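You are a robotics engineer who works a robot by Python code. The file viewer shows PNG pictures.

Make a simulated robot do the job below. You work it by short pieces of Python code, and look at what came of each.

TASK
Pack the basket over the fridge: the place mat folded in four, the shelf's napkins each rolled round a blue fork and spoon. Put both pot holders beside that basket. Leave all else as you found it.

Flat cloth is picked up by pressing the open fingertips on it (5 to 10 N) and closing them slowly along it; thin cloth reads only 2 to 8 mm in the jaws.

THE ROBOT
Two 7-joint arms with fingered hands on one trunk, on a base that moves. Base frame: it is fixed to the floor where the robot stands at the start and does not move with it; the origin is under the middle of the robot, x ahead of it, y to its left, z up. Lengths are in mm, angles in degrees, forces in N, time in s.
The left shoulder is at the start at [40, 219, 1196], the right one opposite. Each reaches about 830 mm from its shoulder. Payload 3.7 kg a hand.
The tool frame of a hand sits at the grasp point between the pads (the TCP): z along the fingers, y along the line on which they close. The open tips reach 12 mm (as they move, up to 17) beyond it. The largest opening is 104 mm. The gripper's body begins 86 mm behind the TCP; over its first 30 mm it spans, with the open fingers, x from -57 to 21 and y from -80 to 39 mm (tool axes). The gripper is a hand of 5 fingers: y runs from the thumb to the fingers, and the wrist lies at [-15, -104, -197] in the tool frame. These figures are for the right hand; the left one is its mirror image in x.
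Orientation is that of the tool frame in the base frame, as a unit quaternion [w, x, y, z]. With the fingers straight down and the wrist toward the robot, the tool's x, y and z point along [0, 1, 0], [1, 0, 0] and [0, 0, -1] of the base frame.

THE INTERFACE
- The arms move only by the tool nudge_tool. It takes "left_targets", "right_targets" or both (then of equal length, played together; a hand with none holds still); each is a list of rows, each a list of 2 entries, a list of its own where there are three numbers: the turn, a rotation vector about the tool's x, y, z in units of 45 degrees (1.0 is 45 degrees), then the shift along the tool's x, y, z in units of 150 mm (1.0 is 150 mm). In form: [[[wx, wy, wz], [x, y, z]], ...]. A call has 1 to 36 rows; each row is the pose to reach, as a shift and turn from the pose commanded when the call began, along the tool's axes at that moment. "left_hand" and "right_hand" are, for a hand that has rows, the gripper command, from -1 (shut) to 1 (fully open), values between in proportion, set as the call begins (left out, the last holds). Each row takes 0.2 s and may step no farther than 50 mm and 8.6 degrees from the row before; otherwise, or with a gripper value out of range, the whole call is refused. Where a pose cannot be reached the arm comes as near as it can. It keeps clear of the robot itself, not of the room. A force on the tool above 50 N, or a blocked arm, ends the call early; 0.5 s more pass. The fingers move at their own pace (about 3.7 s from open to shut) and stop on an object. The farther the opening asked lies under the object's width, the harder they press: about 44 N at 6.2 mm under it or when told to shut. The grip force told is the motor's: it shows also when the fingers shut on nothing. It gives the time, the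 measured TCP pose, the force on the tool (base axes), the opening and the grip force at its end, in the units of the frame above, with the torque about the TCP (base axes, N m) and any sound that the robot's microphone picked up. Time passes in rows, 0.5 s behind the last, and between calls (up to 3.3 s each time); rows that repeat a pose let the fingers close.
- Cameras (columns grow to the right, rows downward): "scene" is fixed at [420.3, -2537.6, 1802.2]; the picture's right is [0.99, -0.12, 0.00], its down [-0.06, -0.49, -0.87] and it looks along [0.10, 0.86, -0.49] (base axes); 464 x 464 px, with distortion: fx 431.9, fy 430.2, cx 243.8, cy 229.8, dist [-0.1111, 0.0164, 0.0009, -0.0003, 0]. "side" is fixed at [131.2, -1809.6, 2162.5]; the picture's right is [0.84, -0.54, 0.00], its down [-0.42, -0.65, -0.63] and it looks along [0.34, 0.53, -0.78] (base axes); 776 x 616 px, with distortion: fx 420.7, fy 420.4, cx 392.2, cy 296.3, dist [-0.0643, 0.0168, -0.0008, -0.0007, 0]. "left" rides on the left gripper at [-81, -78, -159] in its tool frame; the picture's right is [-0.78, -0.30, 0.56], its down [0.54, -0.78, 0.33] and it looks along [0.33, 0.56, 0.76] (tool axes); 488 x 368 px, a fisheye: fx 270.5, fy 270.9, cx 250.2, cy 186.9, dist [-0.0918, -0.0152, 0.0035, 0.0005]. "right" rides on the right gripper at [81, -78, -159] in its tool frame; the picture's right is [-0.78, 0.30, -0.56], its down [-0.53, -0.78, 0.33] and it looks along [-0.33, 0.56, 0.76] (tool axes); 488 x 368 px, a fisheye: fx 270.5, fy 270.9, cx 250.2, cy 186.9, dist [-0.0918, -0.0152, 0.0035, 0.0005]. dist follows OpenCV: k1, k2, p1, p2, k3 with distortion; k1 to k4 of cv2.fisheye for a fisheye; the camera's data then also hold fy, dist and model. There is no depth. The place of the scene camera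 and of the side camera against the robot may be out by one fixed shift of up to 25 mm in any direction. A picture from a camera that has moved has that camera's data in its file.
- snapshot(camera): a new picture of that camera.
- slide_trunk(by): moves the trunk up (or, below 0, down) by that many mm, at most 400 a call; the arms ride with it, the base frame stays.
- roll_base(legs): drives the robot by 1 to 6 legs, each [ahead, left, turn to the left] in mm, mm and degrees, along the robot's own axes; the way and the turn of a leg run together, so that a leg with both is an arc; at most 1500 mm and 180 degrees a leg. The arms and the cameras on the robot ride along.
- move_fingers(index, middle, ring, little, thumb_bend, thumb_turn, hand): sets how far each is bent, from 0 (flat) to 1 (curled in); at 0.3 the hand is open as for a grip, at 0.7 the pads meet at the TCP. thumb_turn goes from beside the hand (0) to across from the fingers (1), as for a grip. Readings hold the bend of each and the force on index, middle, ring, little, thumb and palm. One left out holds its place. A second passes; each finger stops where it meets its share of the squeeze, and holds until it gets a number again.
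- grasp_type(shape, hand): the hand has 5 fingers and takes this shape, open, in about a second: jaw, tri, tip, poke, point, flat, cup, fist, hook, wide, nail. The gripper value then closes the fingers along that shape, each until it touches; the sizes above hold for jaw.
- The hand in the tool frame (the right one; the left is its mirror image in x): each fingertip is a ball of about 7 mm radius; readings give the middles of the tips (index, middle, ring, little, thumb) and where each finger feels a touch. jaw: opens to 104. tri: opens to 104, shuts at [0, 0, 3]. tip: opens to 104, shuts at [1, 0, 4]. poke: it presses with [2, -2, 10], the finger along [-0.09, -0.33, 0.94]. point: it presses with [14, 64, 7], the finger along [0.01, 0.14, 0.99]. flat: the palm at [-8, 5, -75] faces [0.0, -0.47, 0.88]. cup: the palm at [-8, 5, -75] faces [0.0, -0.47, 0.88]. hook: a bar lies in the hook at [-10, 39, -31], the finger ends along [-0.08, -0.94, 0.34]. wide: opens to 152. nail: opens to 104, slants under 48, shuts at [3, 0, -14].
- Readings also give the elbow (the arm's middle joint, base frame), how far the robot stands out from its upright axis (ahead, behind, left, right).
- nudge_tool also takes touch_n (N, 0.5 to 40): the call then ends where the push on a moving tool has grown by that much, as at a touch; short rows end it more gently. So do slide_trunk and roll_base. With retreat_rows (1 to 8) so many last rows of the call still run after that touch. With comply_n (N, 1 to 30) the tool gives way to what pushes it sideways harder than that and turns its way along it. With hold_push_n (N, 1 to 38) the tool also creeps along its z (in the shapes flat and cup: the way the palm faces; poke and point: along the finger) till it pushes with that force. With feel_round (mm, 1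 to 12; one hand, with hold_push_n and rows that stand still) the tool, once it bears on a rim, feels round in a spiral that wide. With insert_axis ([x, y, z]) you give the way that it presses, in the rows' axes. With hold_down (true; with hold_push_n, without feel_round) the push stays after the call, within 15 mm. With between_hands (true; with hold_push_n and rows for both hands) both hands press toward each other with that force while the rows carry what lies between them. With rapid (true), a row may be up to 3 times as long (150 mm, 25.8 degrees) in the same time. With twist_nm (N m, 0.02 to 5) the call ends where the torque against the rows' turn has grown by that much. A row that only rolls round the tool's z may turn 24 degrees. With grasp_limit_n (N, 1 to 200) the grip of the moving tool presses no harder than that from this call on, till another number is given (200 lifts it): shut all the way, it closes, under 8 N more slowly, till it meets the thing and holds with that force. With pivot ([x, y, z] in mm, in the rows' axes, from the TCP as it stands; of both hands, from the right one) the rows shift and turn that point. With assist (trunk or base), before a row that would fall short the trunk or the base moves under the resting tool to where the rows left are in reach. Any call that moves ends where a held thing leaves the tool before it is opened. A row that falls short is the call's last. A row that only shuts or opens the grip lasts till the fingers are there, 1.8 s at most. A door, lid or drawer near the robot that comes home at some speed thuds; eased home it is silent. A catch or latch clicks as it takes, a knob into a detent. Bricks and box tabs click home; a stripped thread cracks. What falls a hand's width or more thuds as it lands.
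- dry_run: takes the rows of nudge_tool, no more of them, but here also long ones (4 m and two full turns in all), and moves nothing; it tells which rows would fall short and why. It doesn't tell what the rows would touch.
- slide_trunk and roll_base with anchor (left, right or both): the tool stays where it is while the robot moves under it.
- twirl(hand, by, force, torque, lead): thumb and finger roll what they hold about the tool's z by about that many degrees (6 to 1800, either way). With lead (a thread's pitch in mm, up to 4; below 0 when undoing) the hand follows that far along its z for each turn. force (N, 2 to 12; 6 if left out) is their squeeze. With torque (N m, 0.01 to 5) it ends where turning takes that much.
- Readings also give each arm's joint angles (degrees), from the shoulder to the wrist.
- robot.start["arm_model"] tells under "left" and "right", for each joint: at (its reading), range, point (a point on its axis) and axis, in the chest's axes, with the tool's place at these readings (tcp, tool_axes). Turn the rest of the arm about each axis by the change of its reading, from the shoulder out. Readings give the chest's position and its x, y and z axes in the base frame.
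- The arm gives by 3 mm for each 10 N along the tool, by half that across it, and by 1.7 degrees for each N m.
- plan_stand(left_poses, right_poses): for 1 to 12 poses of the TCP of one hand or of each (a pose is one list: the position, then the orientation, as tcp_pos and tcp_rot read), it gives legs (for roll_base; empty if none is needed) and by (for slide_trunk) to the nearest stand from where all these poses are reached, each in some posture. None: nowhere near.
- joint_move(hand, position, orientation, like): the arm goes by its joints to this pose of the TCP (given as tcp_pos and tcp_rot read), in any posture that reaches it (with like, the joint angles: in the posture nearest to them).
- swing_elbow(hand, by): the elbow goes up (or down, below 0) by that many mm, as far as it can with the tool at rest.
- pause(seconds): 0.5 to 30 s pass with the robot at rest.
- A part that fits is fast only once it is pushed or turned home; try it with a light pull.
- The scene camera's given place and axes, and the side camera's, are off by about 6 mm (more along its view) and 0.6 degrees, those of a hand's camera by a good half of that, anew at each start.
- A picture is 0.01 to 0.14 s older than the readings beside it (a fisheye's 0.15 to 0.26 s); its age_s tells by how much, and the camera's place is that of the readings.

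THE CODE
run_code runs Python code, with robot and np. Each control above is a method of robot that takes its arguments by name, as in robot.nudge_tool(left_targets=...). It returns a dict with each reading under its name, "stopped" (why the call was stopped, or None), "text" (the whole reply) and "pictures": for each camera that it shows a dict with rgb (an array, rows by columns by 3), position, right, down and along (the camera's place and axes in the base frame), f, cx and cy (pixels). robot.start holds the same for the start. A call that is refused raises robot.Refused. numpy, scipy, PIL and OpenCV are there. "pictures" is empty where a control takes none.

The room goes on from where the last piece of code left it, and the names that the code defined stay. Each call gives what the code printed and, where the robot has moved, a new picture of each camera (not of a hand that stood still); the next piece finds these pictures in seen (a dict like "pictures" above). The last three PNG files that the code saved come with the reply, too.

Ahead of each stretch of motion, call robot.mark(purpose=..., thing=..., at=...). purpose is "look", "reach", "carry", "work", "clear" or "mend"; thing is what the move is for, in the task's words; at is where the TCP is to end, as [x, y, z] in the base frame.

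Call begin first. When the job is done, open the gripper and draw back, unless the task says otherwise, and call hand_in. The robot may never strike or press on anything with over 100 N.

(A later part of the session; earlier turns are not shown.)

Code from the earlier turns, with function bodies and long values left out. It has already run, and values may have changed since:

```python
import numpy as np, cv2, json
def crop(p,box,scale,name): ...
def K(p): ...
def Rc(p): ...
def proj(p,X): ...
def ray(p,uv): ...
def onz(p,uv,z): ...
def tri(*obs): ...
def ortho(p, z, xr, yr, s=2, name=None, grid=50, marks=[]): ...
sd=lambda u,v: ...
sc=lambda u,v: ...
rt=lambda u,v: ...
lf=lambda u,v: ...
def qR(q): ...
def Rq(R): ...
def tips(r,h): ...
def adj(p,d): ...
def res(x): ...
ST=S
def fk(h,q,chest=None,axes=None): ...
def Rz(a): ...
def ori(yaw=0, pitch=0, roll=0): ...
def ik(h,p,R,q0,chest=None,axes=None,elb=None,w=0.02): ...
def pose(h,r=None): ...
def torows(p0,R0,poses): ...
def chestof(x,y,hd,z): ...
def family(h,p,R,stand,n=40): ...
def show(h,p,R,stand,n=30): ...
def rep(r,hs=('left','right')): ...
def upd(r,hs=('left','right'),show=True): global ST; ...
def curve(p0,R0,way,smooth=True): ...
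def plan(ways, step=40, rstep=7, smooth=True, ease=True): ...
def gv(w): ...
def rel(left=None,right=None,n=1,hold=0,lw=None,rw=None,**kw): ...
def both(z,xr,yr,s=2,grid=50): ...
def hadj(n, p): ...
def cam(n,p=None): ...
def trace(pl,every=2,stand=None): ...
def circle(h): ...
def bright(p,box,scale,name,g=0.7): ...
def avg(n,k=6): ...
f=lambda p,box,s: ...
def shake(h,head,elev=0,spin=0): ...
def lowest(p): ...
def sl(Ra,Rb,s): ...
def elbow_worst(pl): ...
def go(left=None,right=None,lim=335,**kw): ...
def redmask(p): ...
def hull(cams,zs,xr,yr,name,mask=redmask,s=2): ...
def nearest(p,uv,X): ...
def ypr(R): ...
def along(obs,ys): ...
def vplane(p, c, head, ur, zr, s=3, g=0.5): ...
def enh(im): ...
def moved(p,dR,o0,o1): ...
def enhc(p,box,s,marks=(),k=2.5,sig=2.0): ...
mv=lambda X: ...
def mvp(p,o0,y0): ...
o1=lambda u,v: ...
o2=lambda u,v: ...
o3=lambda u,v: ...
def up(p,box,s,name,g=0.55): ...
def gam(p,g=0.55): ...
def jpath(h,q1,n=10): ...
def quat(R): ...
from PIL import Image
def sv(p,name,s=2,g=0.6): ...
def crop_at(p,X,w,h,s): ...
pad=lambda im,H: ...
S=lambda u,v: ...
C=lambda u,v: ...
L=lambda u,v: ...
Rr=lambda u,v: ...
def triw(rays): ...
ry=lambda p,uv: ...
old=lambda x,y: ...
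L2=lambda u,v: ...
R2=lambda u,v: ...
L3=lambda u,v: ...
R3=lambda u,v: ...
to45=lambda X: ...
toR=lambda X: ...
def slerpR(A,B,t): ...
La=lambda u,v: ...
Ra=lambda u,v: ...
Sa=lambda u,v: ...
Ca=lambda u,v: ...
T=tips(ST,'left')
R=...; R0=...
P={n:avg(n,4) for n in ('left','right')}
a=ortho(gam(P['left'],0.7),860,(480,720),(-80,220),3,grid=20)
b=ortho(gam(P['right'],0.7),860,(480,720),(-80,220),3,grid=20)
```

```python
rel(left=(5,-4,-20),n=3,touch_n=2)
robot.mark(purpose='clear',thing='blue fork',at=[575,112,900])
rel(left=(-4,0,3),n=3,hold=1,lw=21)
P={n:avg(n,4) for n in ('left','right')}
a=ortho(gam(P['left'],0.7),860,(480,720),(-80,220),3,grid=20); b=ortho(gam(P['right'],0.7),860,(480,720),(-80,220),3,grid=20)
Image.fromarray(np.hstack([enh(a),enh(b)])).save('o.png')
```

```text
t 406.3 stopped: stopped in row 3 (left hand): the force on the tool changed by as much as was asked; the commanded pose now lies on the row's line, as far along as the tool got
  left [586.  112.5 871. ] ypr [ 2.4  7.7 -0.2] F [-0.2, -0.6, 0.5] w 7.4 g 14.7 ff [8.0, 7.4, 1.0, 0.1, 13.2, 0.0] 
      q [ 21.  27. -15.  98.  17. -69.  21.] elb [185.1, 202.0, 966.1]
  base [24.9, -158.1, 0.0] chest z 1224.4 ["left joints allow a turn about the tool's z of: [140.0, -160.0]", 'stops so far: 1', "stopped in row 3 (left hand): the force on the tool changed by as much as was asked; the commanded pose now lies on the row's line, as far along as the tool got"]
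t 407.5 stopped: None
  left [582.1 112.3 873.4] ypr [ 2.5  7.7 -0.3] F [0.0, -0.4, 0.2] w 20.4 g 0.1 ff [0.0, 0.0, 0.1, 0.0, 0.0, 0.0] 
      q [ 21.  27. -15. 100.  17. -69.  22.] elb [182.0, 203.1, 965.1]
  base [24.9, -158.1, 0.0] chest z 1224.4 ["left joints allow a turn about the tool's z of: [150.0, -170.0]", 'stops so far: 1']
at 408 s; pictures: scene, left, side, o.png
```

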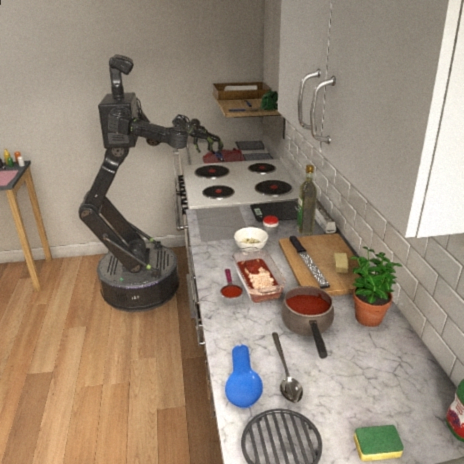

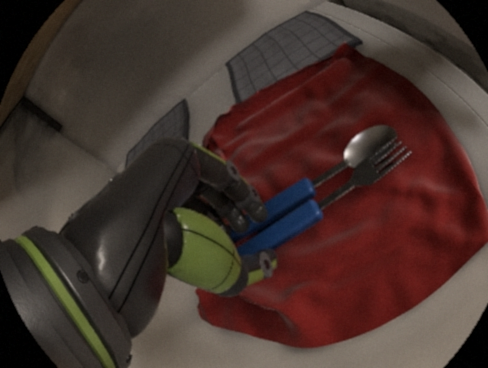

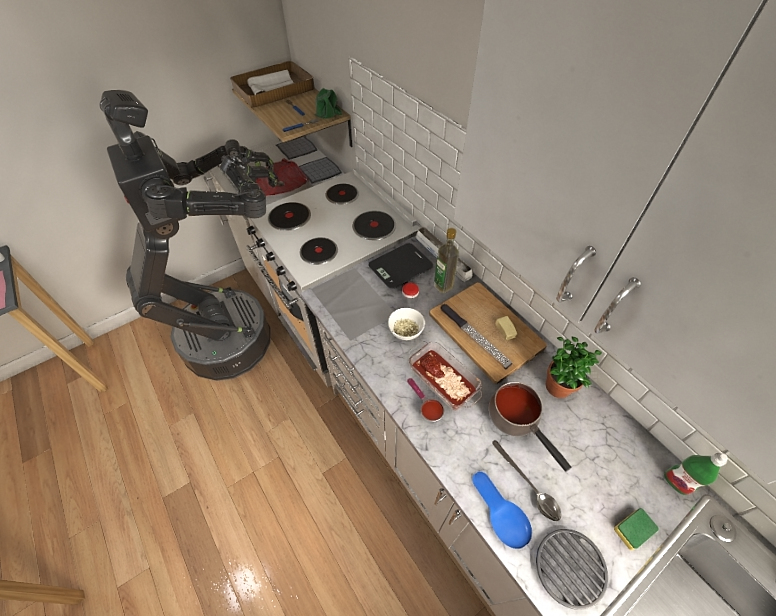

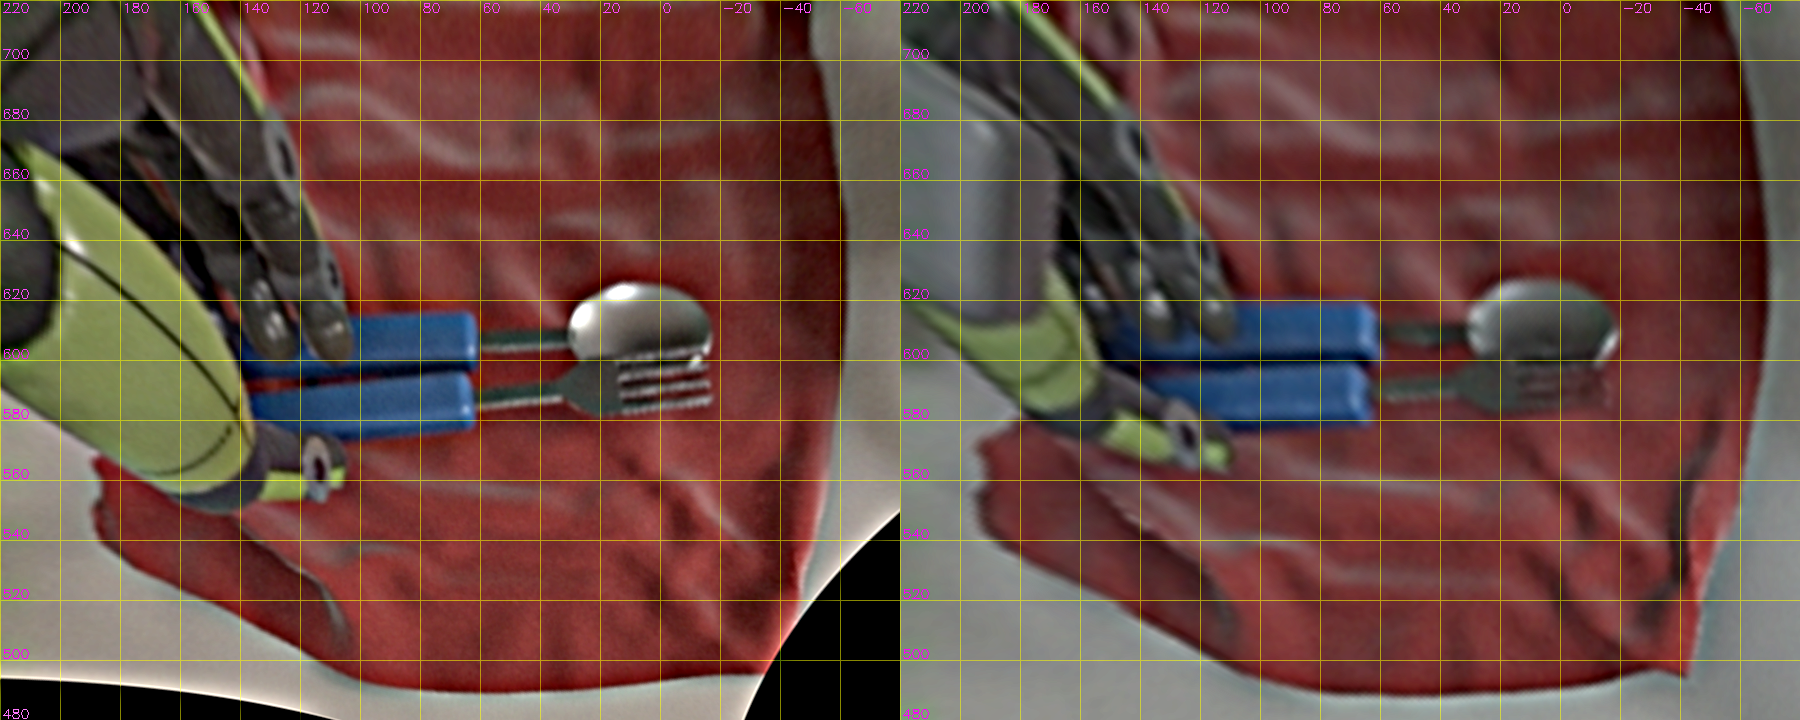

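```python
R0=pose('left')[1]; RL=ori(-24,4,0); RR=ori(16,4,0)
robot.mark(purpose='reach',thing='red napkin',at=[536,172,862])
wl=[(np.array([581,113,893.]),R0),(np.array([560,145,908.]),ori(-10,6,0)),(np.array([536,172,895.]),RL)]
wr=[(np.array([492,-135,975.]),ori(11,7,0)),(np.array([503,-75,935.]),ori(14,5,0)),(np.array([512,-22,895.]),RR)]
pl=plan({'left':wl,'right':wr})
print([int(np.linalg.norm(a+A@[-81,-78,-159]-b-B@[81,-78,-159])) for (a,A),(b,B) in zip(pl['left'],pl['right'])], elbow_worst(pl))
go(left=wl,right=wr,lw=32,rw=34,hold=1,grasp_limit_n=200)
P={n:avg(n,6) for n in ('left','right')}
T=np.r_[tips(ST,'left'),tips(ST,'right')]
a=ortho(gam(P['left'],0.7),855,(450,680),(-80,230),3,grid=20,marks=list(T)); b=ortho(gam(P['right'],0.7),855,(450,680),(-80,230),3,grid=20,marks=list(T))
Image.fromarray(np.hstack([enh(a),enh(b)])).save('o.png')
```

```text
[172, 141, 122, 110, 104, 104] 281.8741821786649
t 409.8 stopped: None
  left [536.6 171.9 895.5] ypr [-24.1   4.2  -0.1] F [-0.3, -0.2, 0.2] w 31.4 g 0.1 ff [0.1, 0.1, 0.1, 0.0, 0.0, 0.0] 
      q [ 18.  44.  -9.  99.  55. -67. -12.] elb [151.8, 280.9, 1010.9]
  right [511.5 -22.4 894.8] ypr [15.9  4.1  0.2] F [-0.2, -0.7, 0.0] w 33.7 g 0.1 ff [0.0, 0.0, 0.1, 0.0, 0.0, 0.0] 
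      q [ 70.   1. -93.  86.  30. -73.  78.] elb [361.8, -361.1, 1118.0]
  base [24.9, -158.1, 0.0] chest z 1225.1 ["left joints allow a turn about the tool's z of: [160.0, -170.0]", "right joints allow a turn about the tool's z of: [60.0, -120.0]", 'stops so far: 1']
at 410 s; pictures: scene, right, left, side, o.png
```

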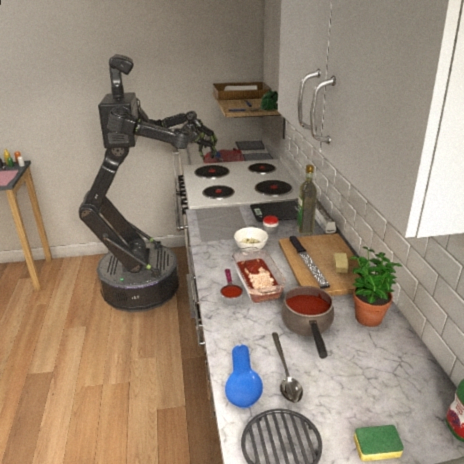

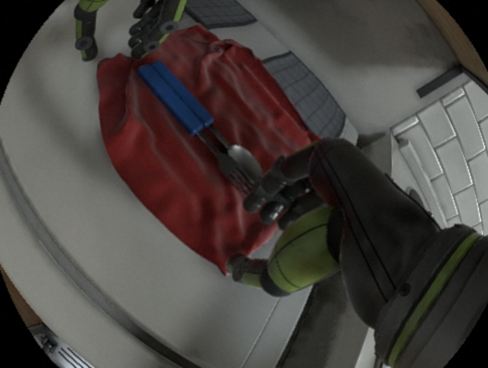

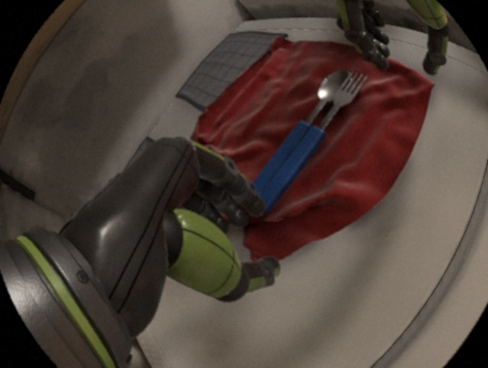

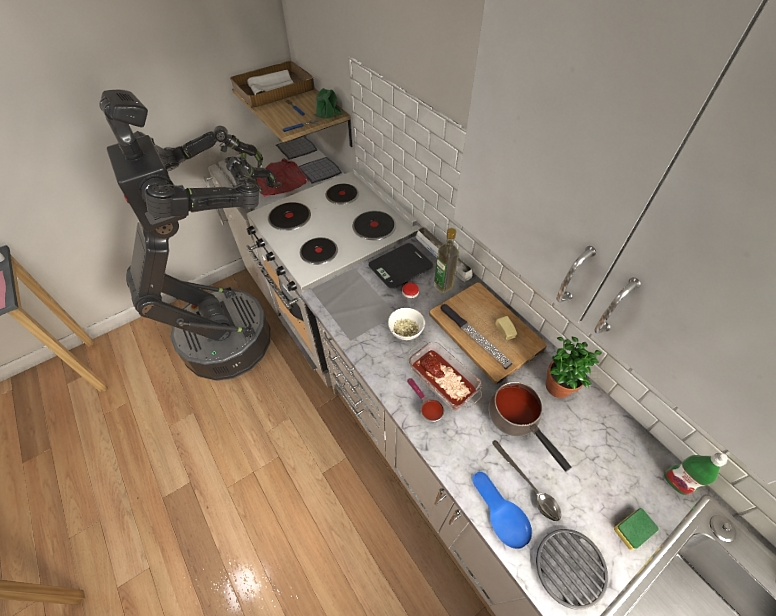

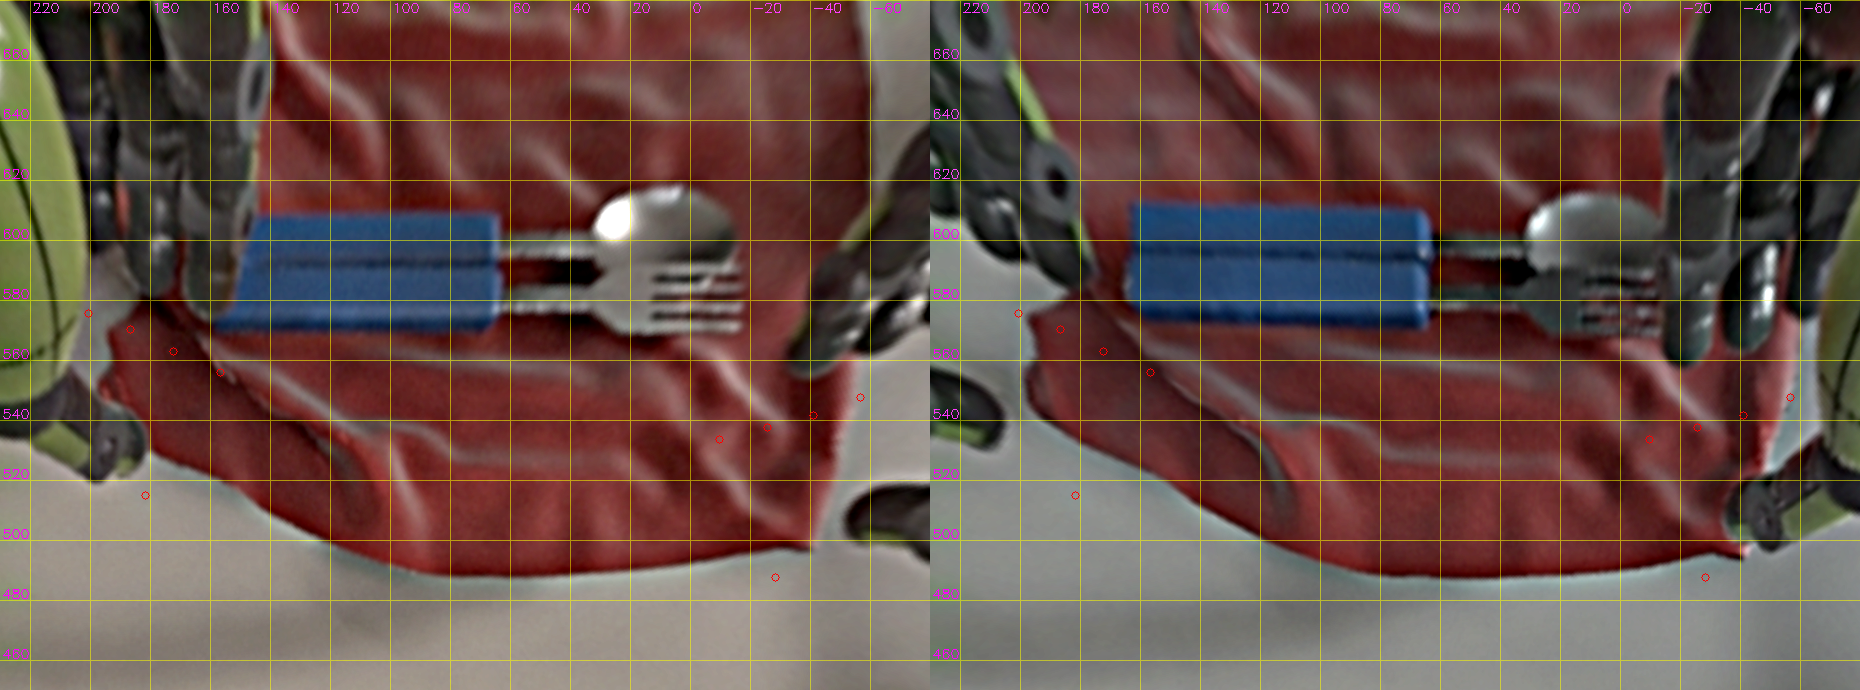

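```python
go(left=[(np.array([528,179,872.]),RL)],right=[(np.array([512,-20,872.]),RR)],step=20)
rel(left=(0,0,-14),right=(0,0,-14),n=2,touch_n=3)
rel(left=(0,0,0),right=(0,0,0),hold=1,hold_push_n=7)
robot.mark(purpose='work',thing='red napkin',at=[528,179,861])
rel(left=(0,0,0),right=(0,0,0),hold=7,hold_push_n=7,lw=0,rw=0)
P={n:avg(n,4) for n in ('left','right')}
a=ortho(gam(P['left'],0.7),855,(450,680),(-80,230),3,grid=20); b=ortho(gam(P['right'],0.7),855,(450,680),(-80,230),3,grid=20)
Image.fromarray(np.hstack([enh(a),enh(b)])).save('o.png')
```

```text
t 410.8 stopped: None
  left [527.8 179.5 871.6] ypr [-24.1   4.2  -0.1] F [-0.2, -0.4, 0.9] w 31.4 g 0.0 ff [0.1, 0.1, 0.0, 0.0, 0.0, 0.0] 
      q [ 14.  44.  -8.  98.  55. -64. -14.] elb [137.9, 281.9, 1007.1]
  right [512.3 -19.1 872. ] ypr [16.   3.7 -0.4] F [0.0, 0.0, -0.1] w 33.7 g 0.0 ff [0.1, 0.0, 0.1, 0.1, 0.0, 0.0] 
      q [ 68.  -0. -95.  83.  28. -71.  78.] elb [356.9, -354.3, 1105.9]
  base [24.9, -158.0, 0.0] chest z 1225.2 ["left joints allow a turn about the tool's z of: [160.0, -230.0]", "right joints allow a turn about the tool's z of: [60.0, -50.0]", 'stops so far: 1']
t 411.9 stopped: stopped in row 2 (right hand): the force on the tool changed by as much as was asked; the commanded pose now lies on the row's line, as far along as the tool got
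  left [527.6 179.9 863.5] ypr [-24.2   4.2  -0.1] F [-0.4, -0.2, 2.0] w 31.8 g 0.1 ff [0.0, 0.0, 0.1, 0.1, 1.6, 0.0] 
      q [ 14.  43.  -8.  97.  55. -62. -15.] elb [137.0, 280.0, 1004.8]
  right [512.2 -19.2 864.9] ypr [16.   3.7 -0.4] F [0.1, -0.2, 0.8] w 34.2 g 0.0 ff [0.0, 0.0, 0.0, 0.1, 1.0, 0.1] 
      q [ 67.  -0. -95.  82.  28. -71.  78.] elb [355.0, -353.0, 1101.9]
  base [24.8, -158.1, 0.0] chest z 1225.1 ["left joints allow a turn about the tool's z of: [160.0, -230.0]", "right joints allow a turn about the tool's z of: [50.0, -50.0]", 'stops so far: 1', "stopped in row 2 (right hand): the force on the tool changed by as much as was asked; the commanded pose now lies on the row's line, as far along as the tool got"]
t 412.9 stopped: None
  left [527.6 179.9 863.9] ypr [-24.1   4.2  -0. ] F [-0.8, -0.2, 5.7] w 30.2 g 0.0 ff [0.1, 0.0, 0.0, 0.1, 5.2, 0.0] 
      q [ 14.  43.  -8.  96.  55. -62. -15.] elb [138.0, 280.0, 1004.9]
  right [512.1 -18.8 865.3] ypr [16.   3.6 -0.2] F [-1.0, -0.3, 8.9] w 32.1 g 0.1 ff [0.1, 0.1, 0.1, 0.0, 8.8, 0.0] 
      q [ 67.  -0. -94.  81.  28. -70.  78.] elb [354.9, -352.0, 1102.0]
  base [24.9, -158.1, 0.0] chest z 1225.3 ["left joints allow a turn about the tool's z of: [160.0, -230.0]", "right joints allow a turn about the tool's z of: [50.0, -50.0]", 'stops so far: 1']
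t 416.6 stopped: None
  left [528.4 178.7 860.6] ypr [-24.2   4.1  -0.2] F [0.3, -0.8, 3.7] w 0.0 g 43.9 ff [0.1, 0.1, 0.0, 0.1, 0.1, 0.1] 
      q [ 14.  43.  -8.  96.  55. -62. -15.] elb [137.9, 279.1, 1004.1]
  right [513.8 -19.1 861.9] ypr [15.9  4.1 -0.2] F [1.1, 0.1, 5.9] w 0.0 g 44.1 ff [0.0, 0.1, 0.1, 0.1, 0.1, 0.0] 
      q [ 67.  -0. -95.  81.  27. -70.  78.] elb [354.0, -352.2, 1098.9]
  base [24.9, -158.1, 0.0] chest z 1225.3 ["left joints allow a turn about the tool's z of: [160.0, -230.0]", "right joints allow a turn about the tool's z of: [50.0, -50.0]", 'stops so far: 1']
at 417 s; pictures: scene, right, left, side, o.png
```

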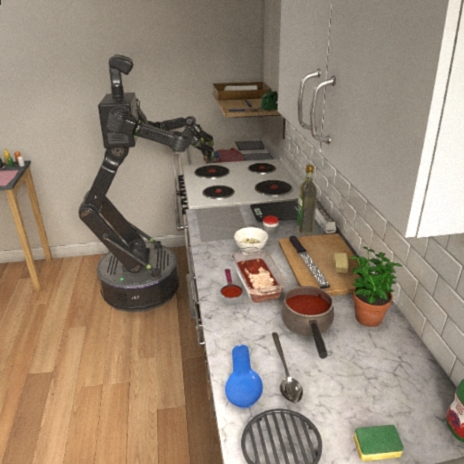

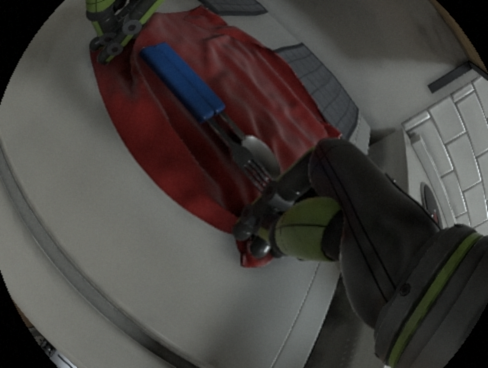

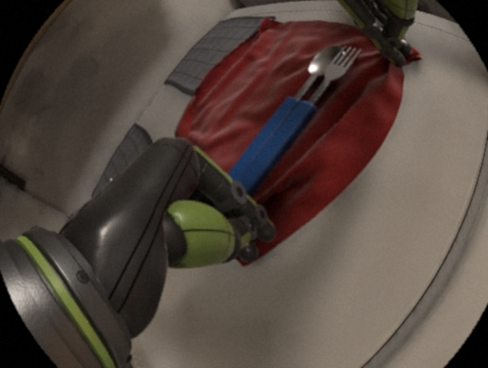

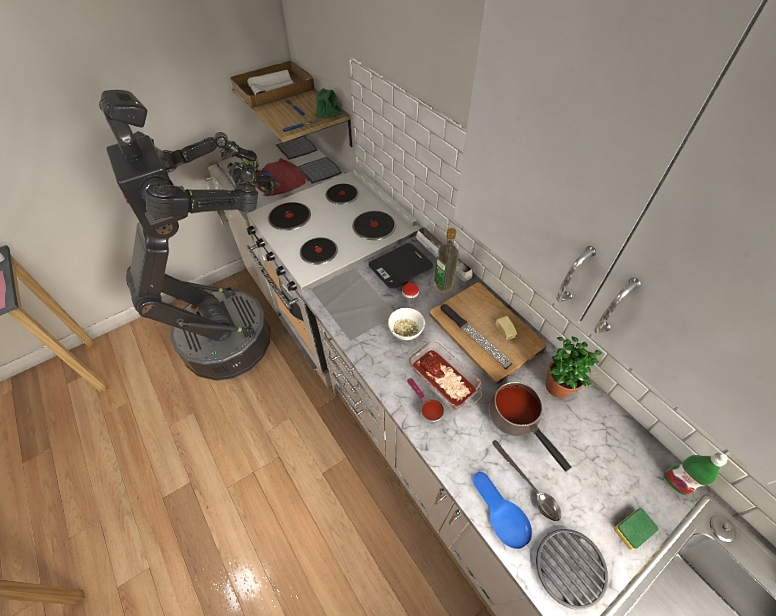

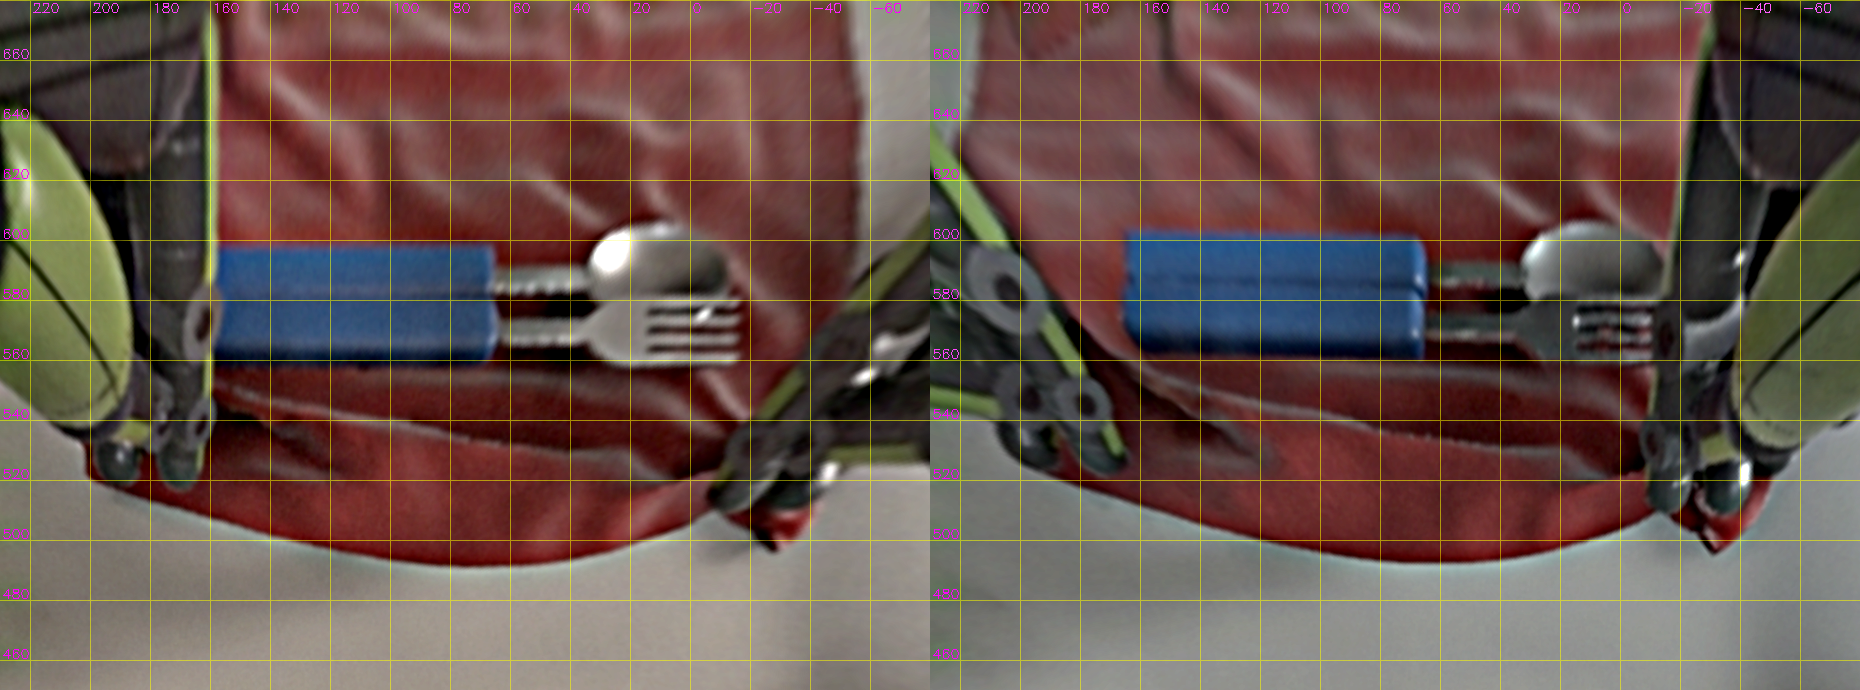

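```python
robot.mark(purpose='work',thing='red napkin',at=[442,182,870])
RL2=ori(-14,4,0); RR2=ori(13,4,0)
wl=[(np.array([520,179,868.]),RL),(np.array([442,182,870.]),RL2)]
wr=[(np.array([509,-19,869.]),RR),(np.array([455,-19,870.]),RR2)]
pl=plan({'left':wl,'right':wr},14)
print([int(np.linalg.norm(a+A@[-81,-78,-159]-b-B@[81,-78,-159])) for (a,A),(b,B) in zip(pl['left'],pl['right'])], elbow_worst(pl))
```

```text
[107, 104, 99, 96, 92, 89, 87, 86] 300.71962443589484
at 417 s; pictures: none, as the robot has not moved
```

```python
RL2=ori(-22,4,-3); RR2=ori(16,4,2)
wl=[(np.array([520,179,868.]),RL),(np.array([442,182,872.]),RL2)]
wr=[(np.array([509,-19,869.]),RR),(np.array([455,-19,872.]),RR2)]
pl=plan({'left':wl,'right':wr},14)
print([int(np.linalg.norm(a+A@[-81,-78,-159]-b-B@[81,-78,-159])) for (a,A),(b,B) in zip(pl['left'],pl['right'])], elbow_worst(pl))
go(left=wl,right=wr,step=14,hold=1)
def look2(xr=(400,760),yr=(-90,240),z=856,s=2.6,k=4,marks=[]):
    global P
    P={n:avg(n,k) for n in ('left','right')}
    a=ortho(gam(P['left'],0.7),z,xr,yr,s,grid=20 if s>2.4 else 50,marks=marks); b=ortho(gam(P['right'],0.7),z,xr,yr,s,grid=20 if s>2.4 else 50,marks=marks)
    Image.fromarray(np.hstack([enh(a),enh(b)])).save('o.png')
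look2()
```

```text
[107, 108, 110, 112, 114, 116, 118, 119] 312.8415955464601
t 421.2 stopped: None
  left [441.4 183.1 870.3] ypr [-22.2   3.6  -2.8] F [-0.3, -0.4, 0.3] w 0.0 g 3.0 ff [0.0, 0.1, 0.0, 0.0, 0.0, 0.0] 
      q [ -8.  49.   5. 113.  59. -61.  -8.] elb [56.2, 305.9, 1019.8]
  right [454.7 -19.7 868.7] ypr [16.1  3.8  2. ] F [0.1, -0.4, 0.0] w 0.0 g 2.8 ff [0.0, 0.0, 0.1, 0.1, 0.0, 0.0] 
      q [ 65.   2. -96.  94.  24. -78.  85.] elb [350.2, -367.0, 1089.0]
  base [24.9, -158.1, 0.0] chest z 1225.1 ["left joints allow a turn about the tool's z of: [180.0, -130.0]", "right joints allow a turn about the tool's z of: [60.0, -60.0]", 'stops so far: 1']
at 421 s; pictures: scene, right, left, side, o.png
```

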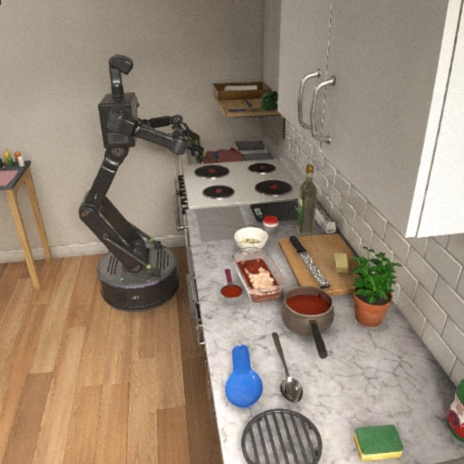

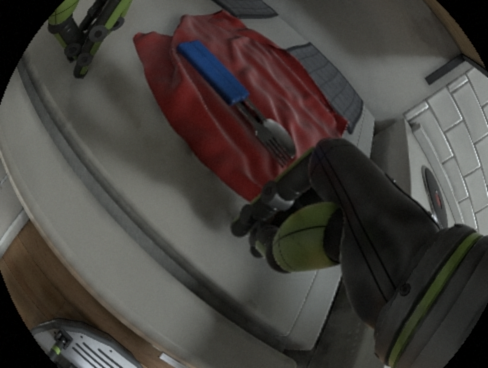

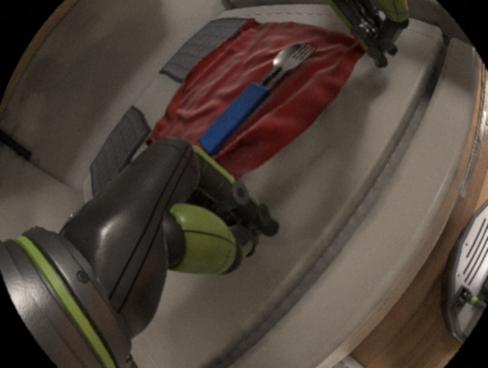

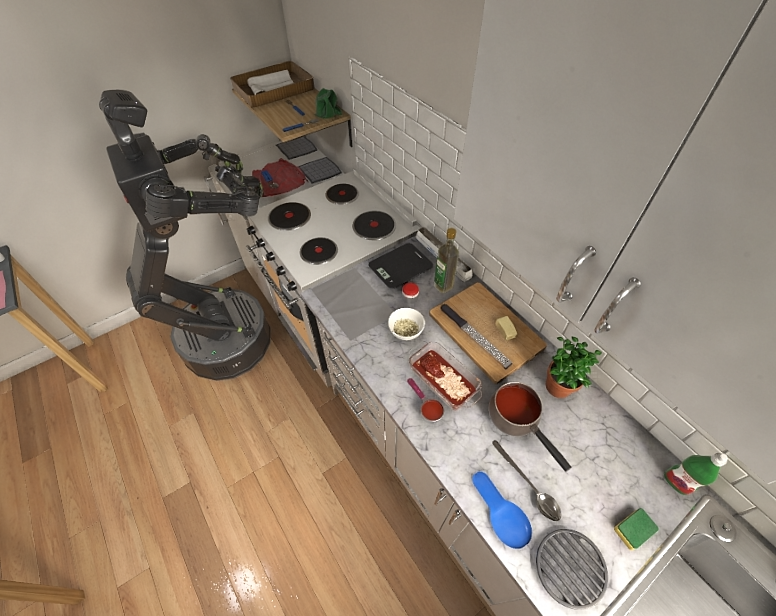

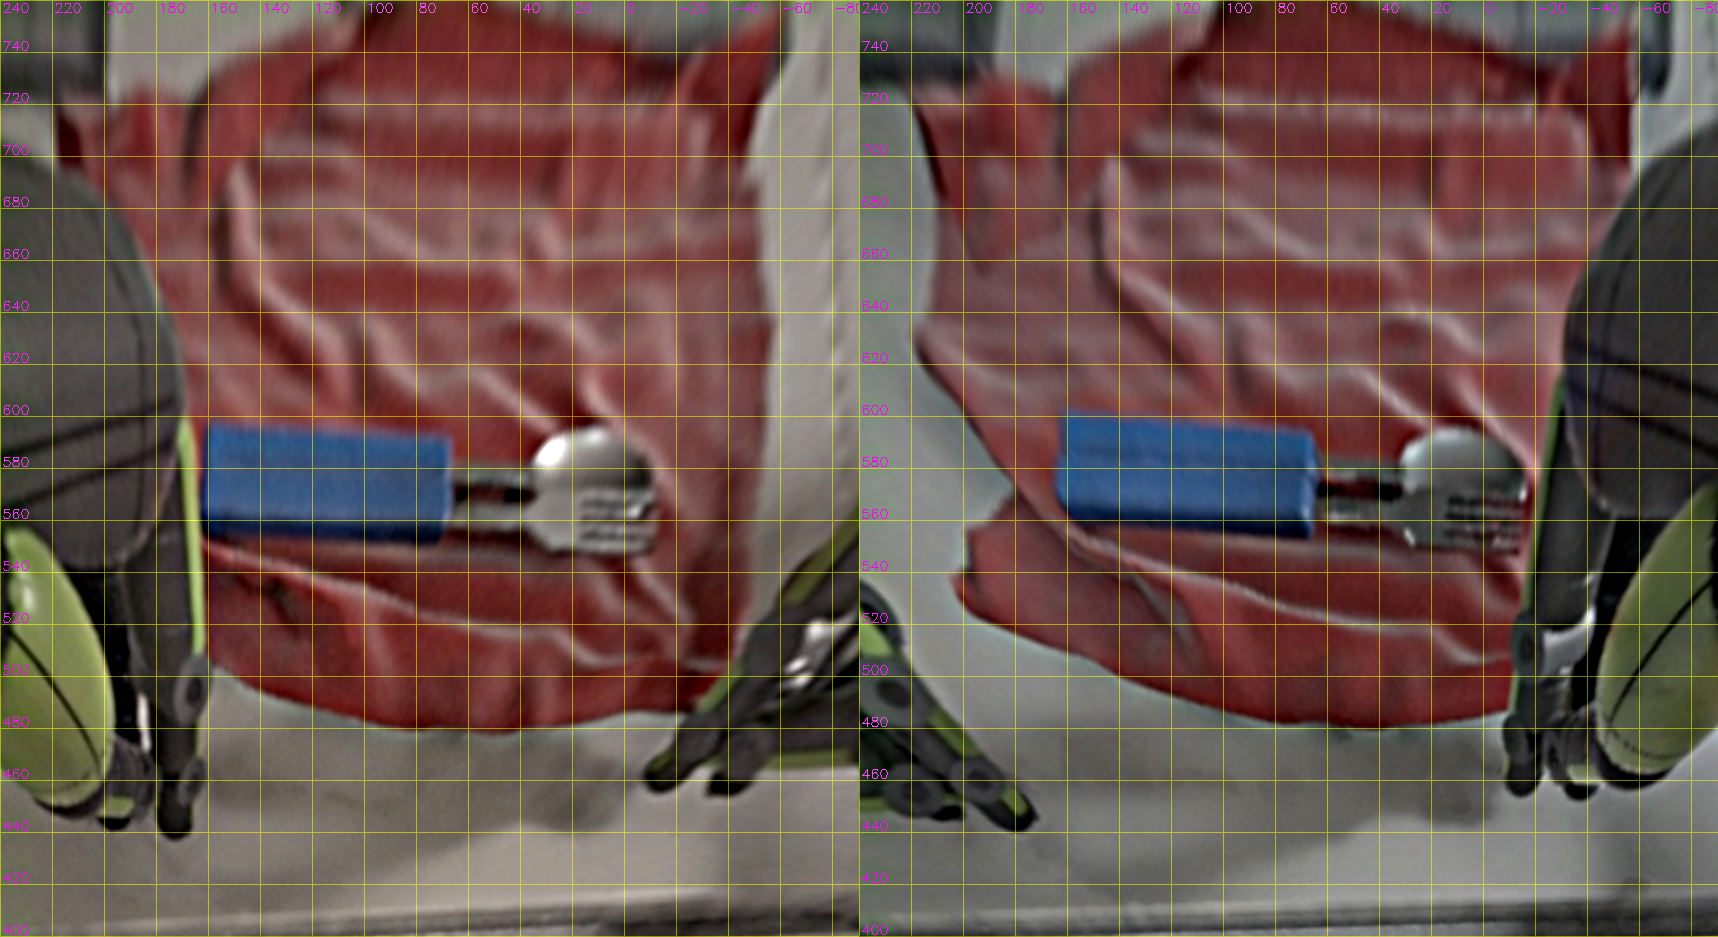

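```python
RL=ori(-40,20,4); RR=ori(58,3,0)
thL=np.array([531,183,858.]); pLd=thL-RL@np.array([0,-25,2.5])
print(pLd)
wl=[(np.array([470,180,895.]),ori(-28,10,0)),(pLd+[0,0,28],RL)]
wr=[(np.array([470,-15,890.]),ori(30,3,0)),(np.array([505,-6,888.]),RR)]
pl=plan({'left':wl+[(pLd,RL),(pLd+[-85,0,0],RL)],'right':wr+[(np.array([505,-6,862.]),RR),(np.array([455,-6,862.]),RR)]})
print([int(np.linalg.norm(a+A@[-81,-78,-159]-b-B@[81,-78,-159])) for (a,A),(b,B) in zip(pl['left'],pl['right'])], elbow_worst(pl)); trace(pl,3)
```

```text
[547.9 167.9 868.9]
[127, 139, 154, 170, 187, 206, 219, 220, 221, 222] 318.5036532978512
l [448. 183. 879.] [ -6.  50.   4. 112.  60. -60. -10.] 0.0 E [  61.  309. 1019.] W [ 345.  252. 1065.]
l [503. 175. 896.] [  4.  47.   0. 103.  69. -56. -27.] 0.0 E [  97.  300. 1012.] W [ 384.  264. 1063.]
l [548. 168. 882.] [ 12.  42.  -3.  90.  79. -54. -49.] 0.0 E [133. 277. 997.] W [ 424.  278. 1032.]
l [463. 168. 869.] [ -9.  44.   8. 105.  81. -51. -49.] 0.0 E [ 46. 288. 998.] W [ 339.  278. 1019.]
r [458. -19. 876.] [ 66.   3. -95.  94.  26. -75.  81.] 0.0 E [ 353. -368. 1097.] W [ 355.  -77. 1066.]
r [485. -11. 890.] [ 72.   6. -96.  89.  39. -57.  57.] 0.0 E [ 364. -383. 1126.] W [ 407.  -96. 1081.]
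r [505.  -6. 874.] [ 73.   5. -98.  78.  58. -40.  27.] 0.0 E [ 367. -382. 1133.] W [ 457. -111. 1065.]
r [455.  -6. 862.] [ 70.   8. -98.  89.  46. -45.  38.] 0.0 E [ 360. -394. 1115.] W [ 407. -111. 1053.]
at 421 s; pictures: none, as the robot has not moved
```

```python
robot.mark(purpose='mend',thing='red napkin',at=[float(v) for v in pLd])
wl=[(np.array([448,183,885.]),ori(-24,6,-2)),(np.array([490,176,900.]),ori(-32,14,2)),(pLd+[0,0,22],RL)]
wr=[(np.array([458,-19,882.]),ori(20,4,1)),(np.array([478,-13,892.]),ori(38,3,0)),(np.array([505,-6,885.]),RR)]
go(left=wl,right=wr,lw=36,rw=36,hold=2)
T=np.r_[tips(ST,'left'),tips(ST,'right')]; print(T)
look2((440,660),(-80,230),855,3,6,list(T))
```

```text
t 423.8 stopped: None
  left [548.  168.3 891.6] ypr [-41.2  19.9   4.4] F [-0.2, 0.0, 0.4] w 35.6 g 0.0 ff [0.0, 0.0, 0.0, 0.1, 0.0, 0.0] 
      q [ 12.  44.  -4.  92.  79. -53. -46.] elb [129.9, 285.0, 1007.2]
  right [504.1  -5.5 885.1] ypr [57.8  3.1  0.3] F [0.0, -0.2, -0.3] w 33.6 g 0.1 ff [0.1, 0.0, 0.1, 0.1, 0.0, 0.0] 
      q [ 75.   6. -98.  80.  58. -41.  29.] elb [369.9, -386.9, 1141.9]
  base [24.9, -158.1, 0.0] chest z 1225.0 ["left joints allow a turn about the tool's z of: [150.0, -270.0]", "right joints allow a turn about the tool's z of: [100.0, -70.0]", 'stops so far: 1']
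[[563.5 148.5 896. ]
 [573.7 160.  897.5]
 [583.7 174.3 903.2]
 [591.7 186.  915.4]
 [530.7 184.8 880. ]
 [511.3  19.6 882.3]
 [530.4   6.9 881.1]
 [542.    2.5 885.8]
 [555.   -5.  898.2]
 [490.2 -27.  881.4]]
at 424 s; pictures: scene, right, left, side, o.png
```

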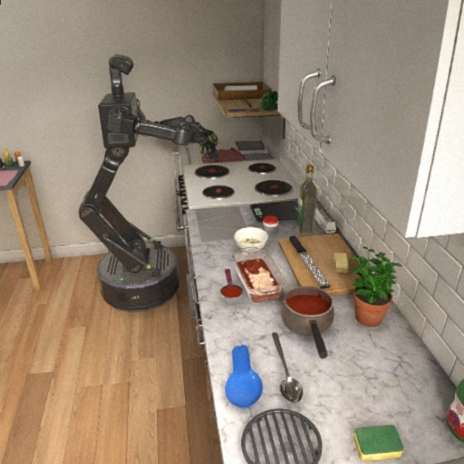

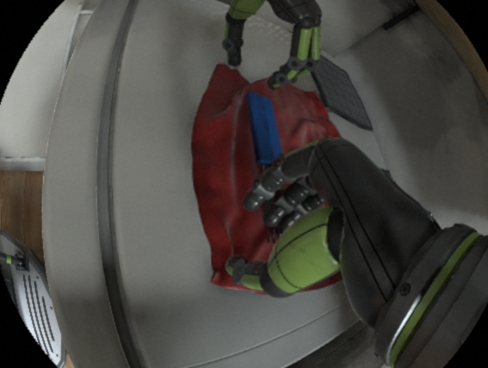

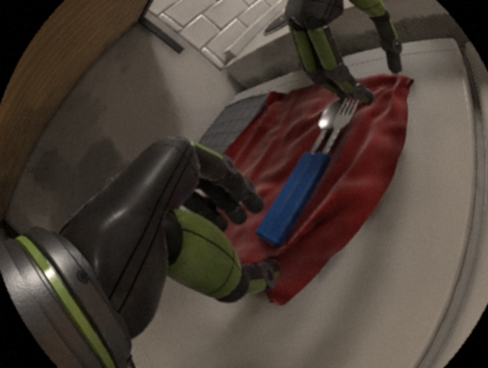

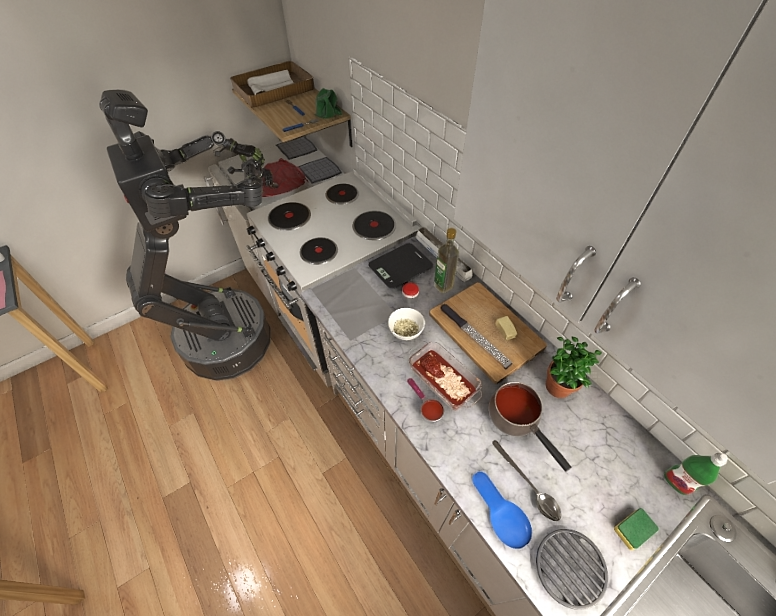

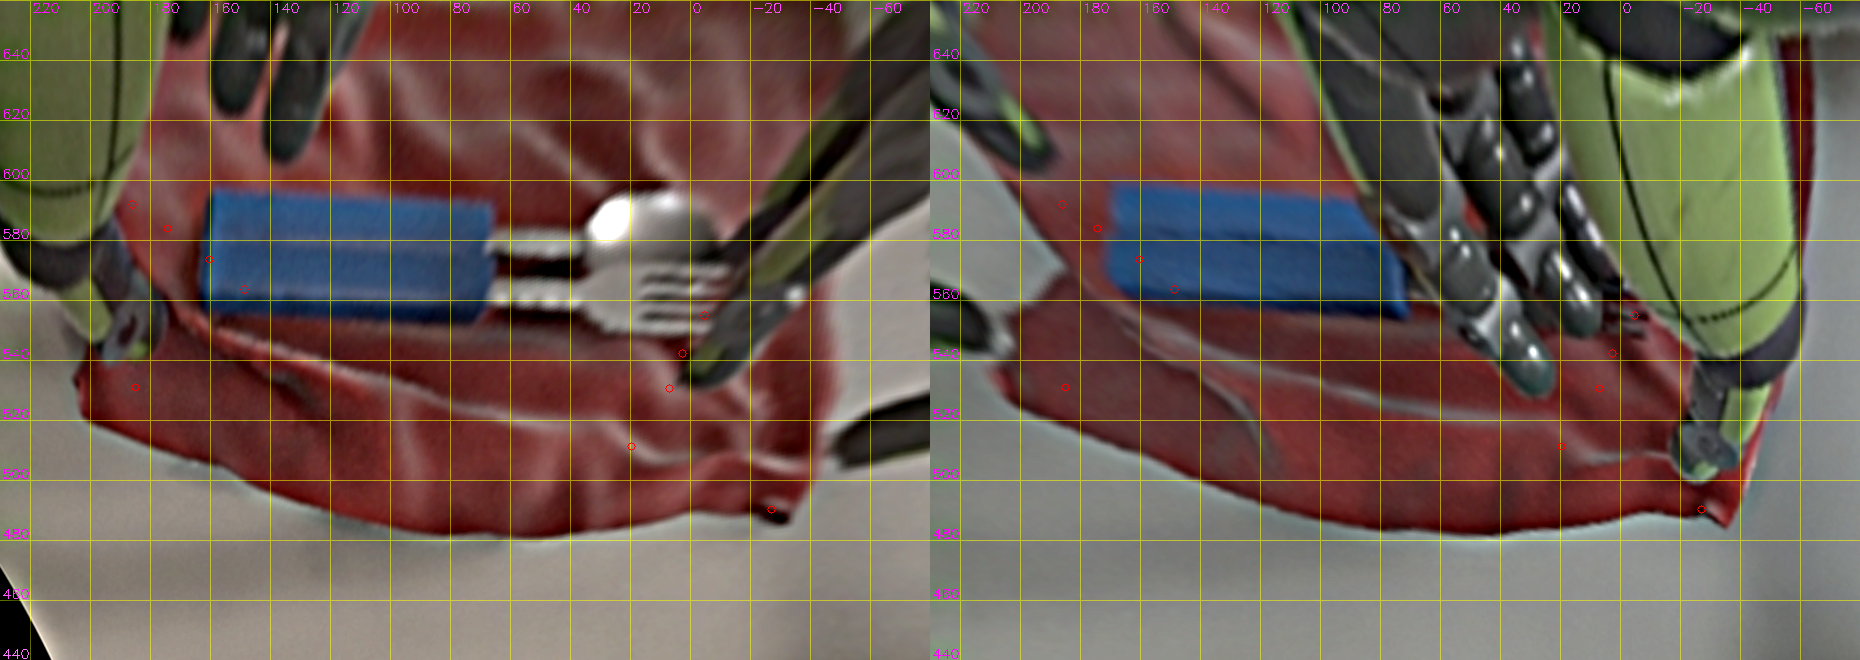

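```python
RR=ori(70,2,0)
go(left=[(pLd+[0,0,8],RL)],right=[(np.array([508,0,871.]),RR)],step=20)
rel(left=(0,0,-12),right=(0,0,-12),n=2,touch_n=2.5)
print(tips(ST,'left')[4],tips(ST,'right'))
rel(left=(0,0,0),right=(0,0,0),hold=1,hold_push_n=5)
robot.mark(purpose='work',thing='red napkin',at=[465,170,869])
rel(left=(-85,2,0),right=(-52,0,0),n=8,hold=1,hold_push_n=5)
T=np.r_[tips(ST,'left'),tips(ST,'right')]; print(T)
look2((400,760),(-90,240),855,2.6,4,list(T))
```

```text
t 424.7 stopped: None
  left [547.7 167.5 875.9] ypr [-41.2  19.9   4.4] F [-0.1, -0.3, 0.5] w 35.6 g 0.1 ff [0.0, 0.1, 0.0, 0.1, 0.1, 0.0] 
      q [ 11.  43.  -5.  90.  80. -52. -49.] elb [128.2, 280.1, 1002.0]
  right [508.7   0.4 871.1] ypr [70.2  2.1 -0.1] F [0.1, -0.3, -0.2] w 33.5 g 0.0 ff [0.0, 0.0, 0.0, 0.0, 0.0, 0.1] 
      q [ 75.   3. -98.  71.  78. -37.   1.] elb [369.1, -372.9, 1139.2]
  base [24.9, -158.0, 0.0] chest z 1225.0 ["left joints allow a turn about the tool's z of: [150.0, -270.0]", "right joints allow a turn about the tool's z of: [100.0, -50.0]", 'stops so far: 1']
t 425.8 stopped: stopped in row 2 (left hand): the force on the tool changed by as much as was asked; the commanded pose now lies on the row's line, as far along as the tool got
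  left [547.6 167.7 870.6] ypr [-41.3  19.8   4.4] F [-0.1, -0.3, 0.7] w 36.3 g 0.1 ff [0.0, 0.1, 0.0, 0.0, 0.1, 0.0] 
      q [ 11.  43.  -5.  90.  80. -52. -50.] elb [128.1, 279.0, 999.8]
  right [509.   -0.3 865. ] ypr [70.2  2.  -0.1] F [-0.1, -0.6, 0.6] w 35.6 g 0.0 ff [0.1, 0.0, 0.2, 0.1, 0.0, 0.1] 
      q [ 74.   3. -98.  71.  77. -37.   0.] elb [367.9, -372.0, 1134.9]
  base [24.9, -158.1, 0.0] chest z 1225.0 ["left joints allow a turn about the tool's z of: [150.0, -270.0]", "right joints allow a turn about the tool's z of: [100.0, -50.0]", 'stops so far: 1', "stopped in row 2 (left hand): the force on the tool changed by as much as was asked; the commanded pose now lies on the row's line, as far along as the tool got"]
[530.7 183.2 859.1] [[511.6  26.1 861.5]
 [528.   19.2 862.4]
 [542.1  14.1 865.6]
 [558.5   9.6 877.6]
 [500.  -24.4 861.8]]
t 426.7 stopped: None
  left [548.3 167.4 870.2] ypr [-41.2  19.8   4.3] F [-1.2, 0.4, 3.9] w 36.4 g 0.1 ff [0.1, 0.0, 0.0, 0.0, 3.5, 0.1] 
      q [ 12.  43.  -5.  89.  80. -52. -50.] elb [130.0, 276.9, 1000.0]
  right [508.8  -0.3 864.4] ypr [70.1  2.  -0.2] F [-0.3, -0.7, 5.6] w 35.8 g 0.0 ff [0.0, 0.0, 0.2, 0.0, 0.4, 0.0] 
      q [ 74.   3. -98.  70.  78. -37.  -0.] elb [368.0, -369.9, 1134.1]
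  base [24.8, -158.1, 0.0] chest z 1225.2 ["left joints allow a turn about the tool's z of: [140.0, -270.0]", "right joints allow a turn about the tool's z of: [100.0, -50.0]", 'stops so far: 1']
t 429.0 stopped: None
  left [469.7 168.7 869.3] ypr [-41.6  20.6   5. ] F [3.9, -1.1, 17.9] w 36.3 g 0.1 ff [0.0, 0.0, 0.1, 0.0, 14.6, 0.0] 
      q [ -9.  46.   6. 104.  83. -47. -49.] elb [50.2, 295.1, 1008.2]
  right [456.4   0.3 865. ] ypr [70.2  2.  -0.2] F [0.8, 0.2, 4.9] w 37.1 g 0.1 ff [0.0, 0.0, 0.1, 0.0, 0.2, 0.0] 
      q [  73.    6. -100.   83.   64.  -39.   16.] elb [365.9, -387.1, 1130.9]
  base [24.9, -158.1, 0.0] chest z 1225.5 ["left joints allow a turn about the tool's z of: [170.0, -110.0]", "right joints allow a turn about the tool's z of: [100.0, -80.0]", 'stops so far: 1']
[[485.1 148.9 873.9]
 [495.2 160.3 875.6]
 [505.3 174.6 881.4]
 [513.1 186.2 893.8]
 [454.9 182.  858.1]
 [459.   26.7 861.5]
 [475.4  19.8 862.4]
 [489.8  15.4 865.2]
 [505.8  10.2 877.7]
 [447.3 -23.6 860.7]]
at 429 s; pictures: scene, right, left, side, o.png
```

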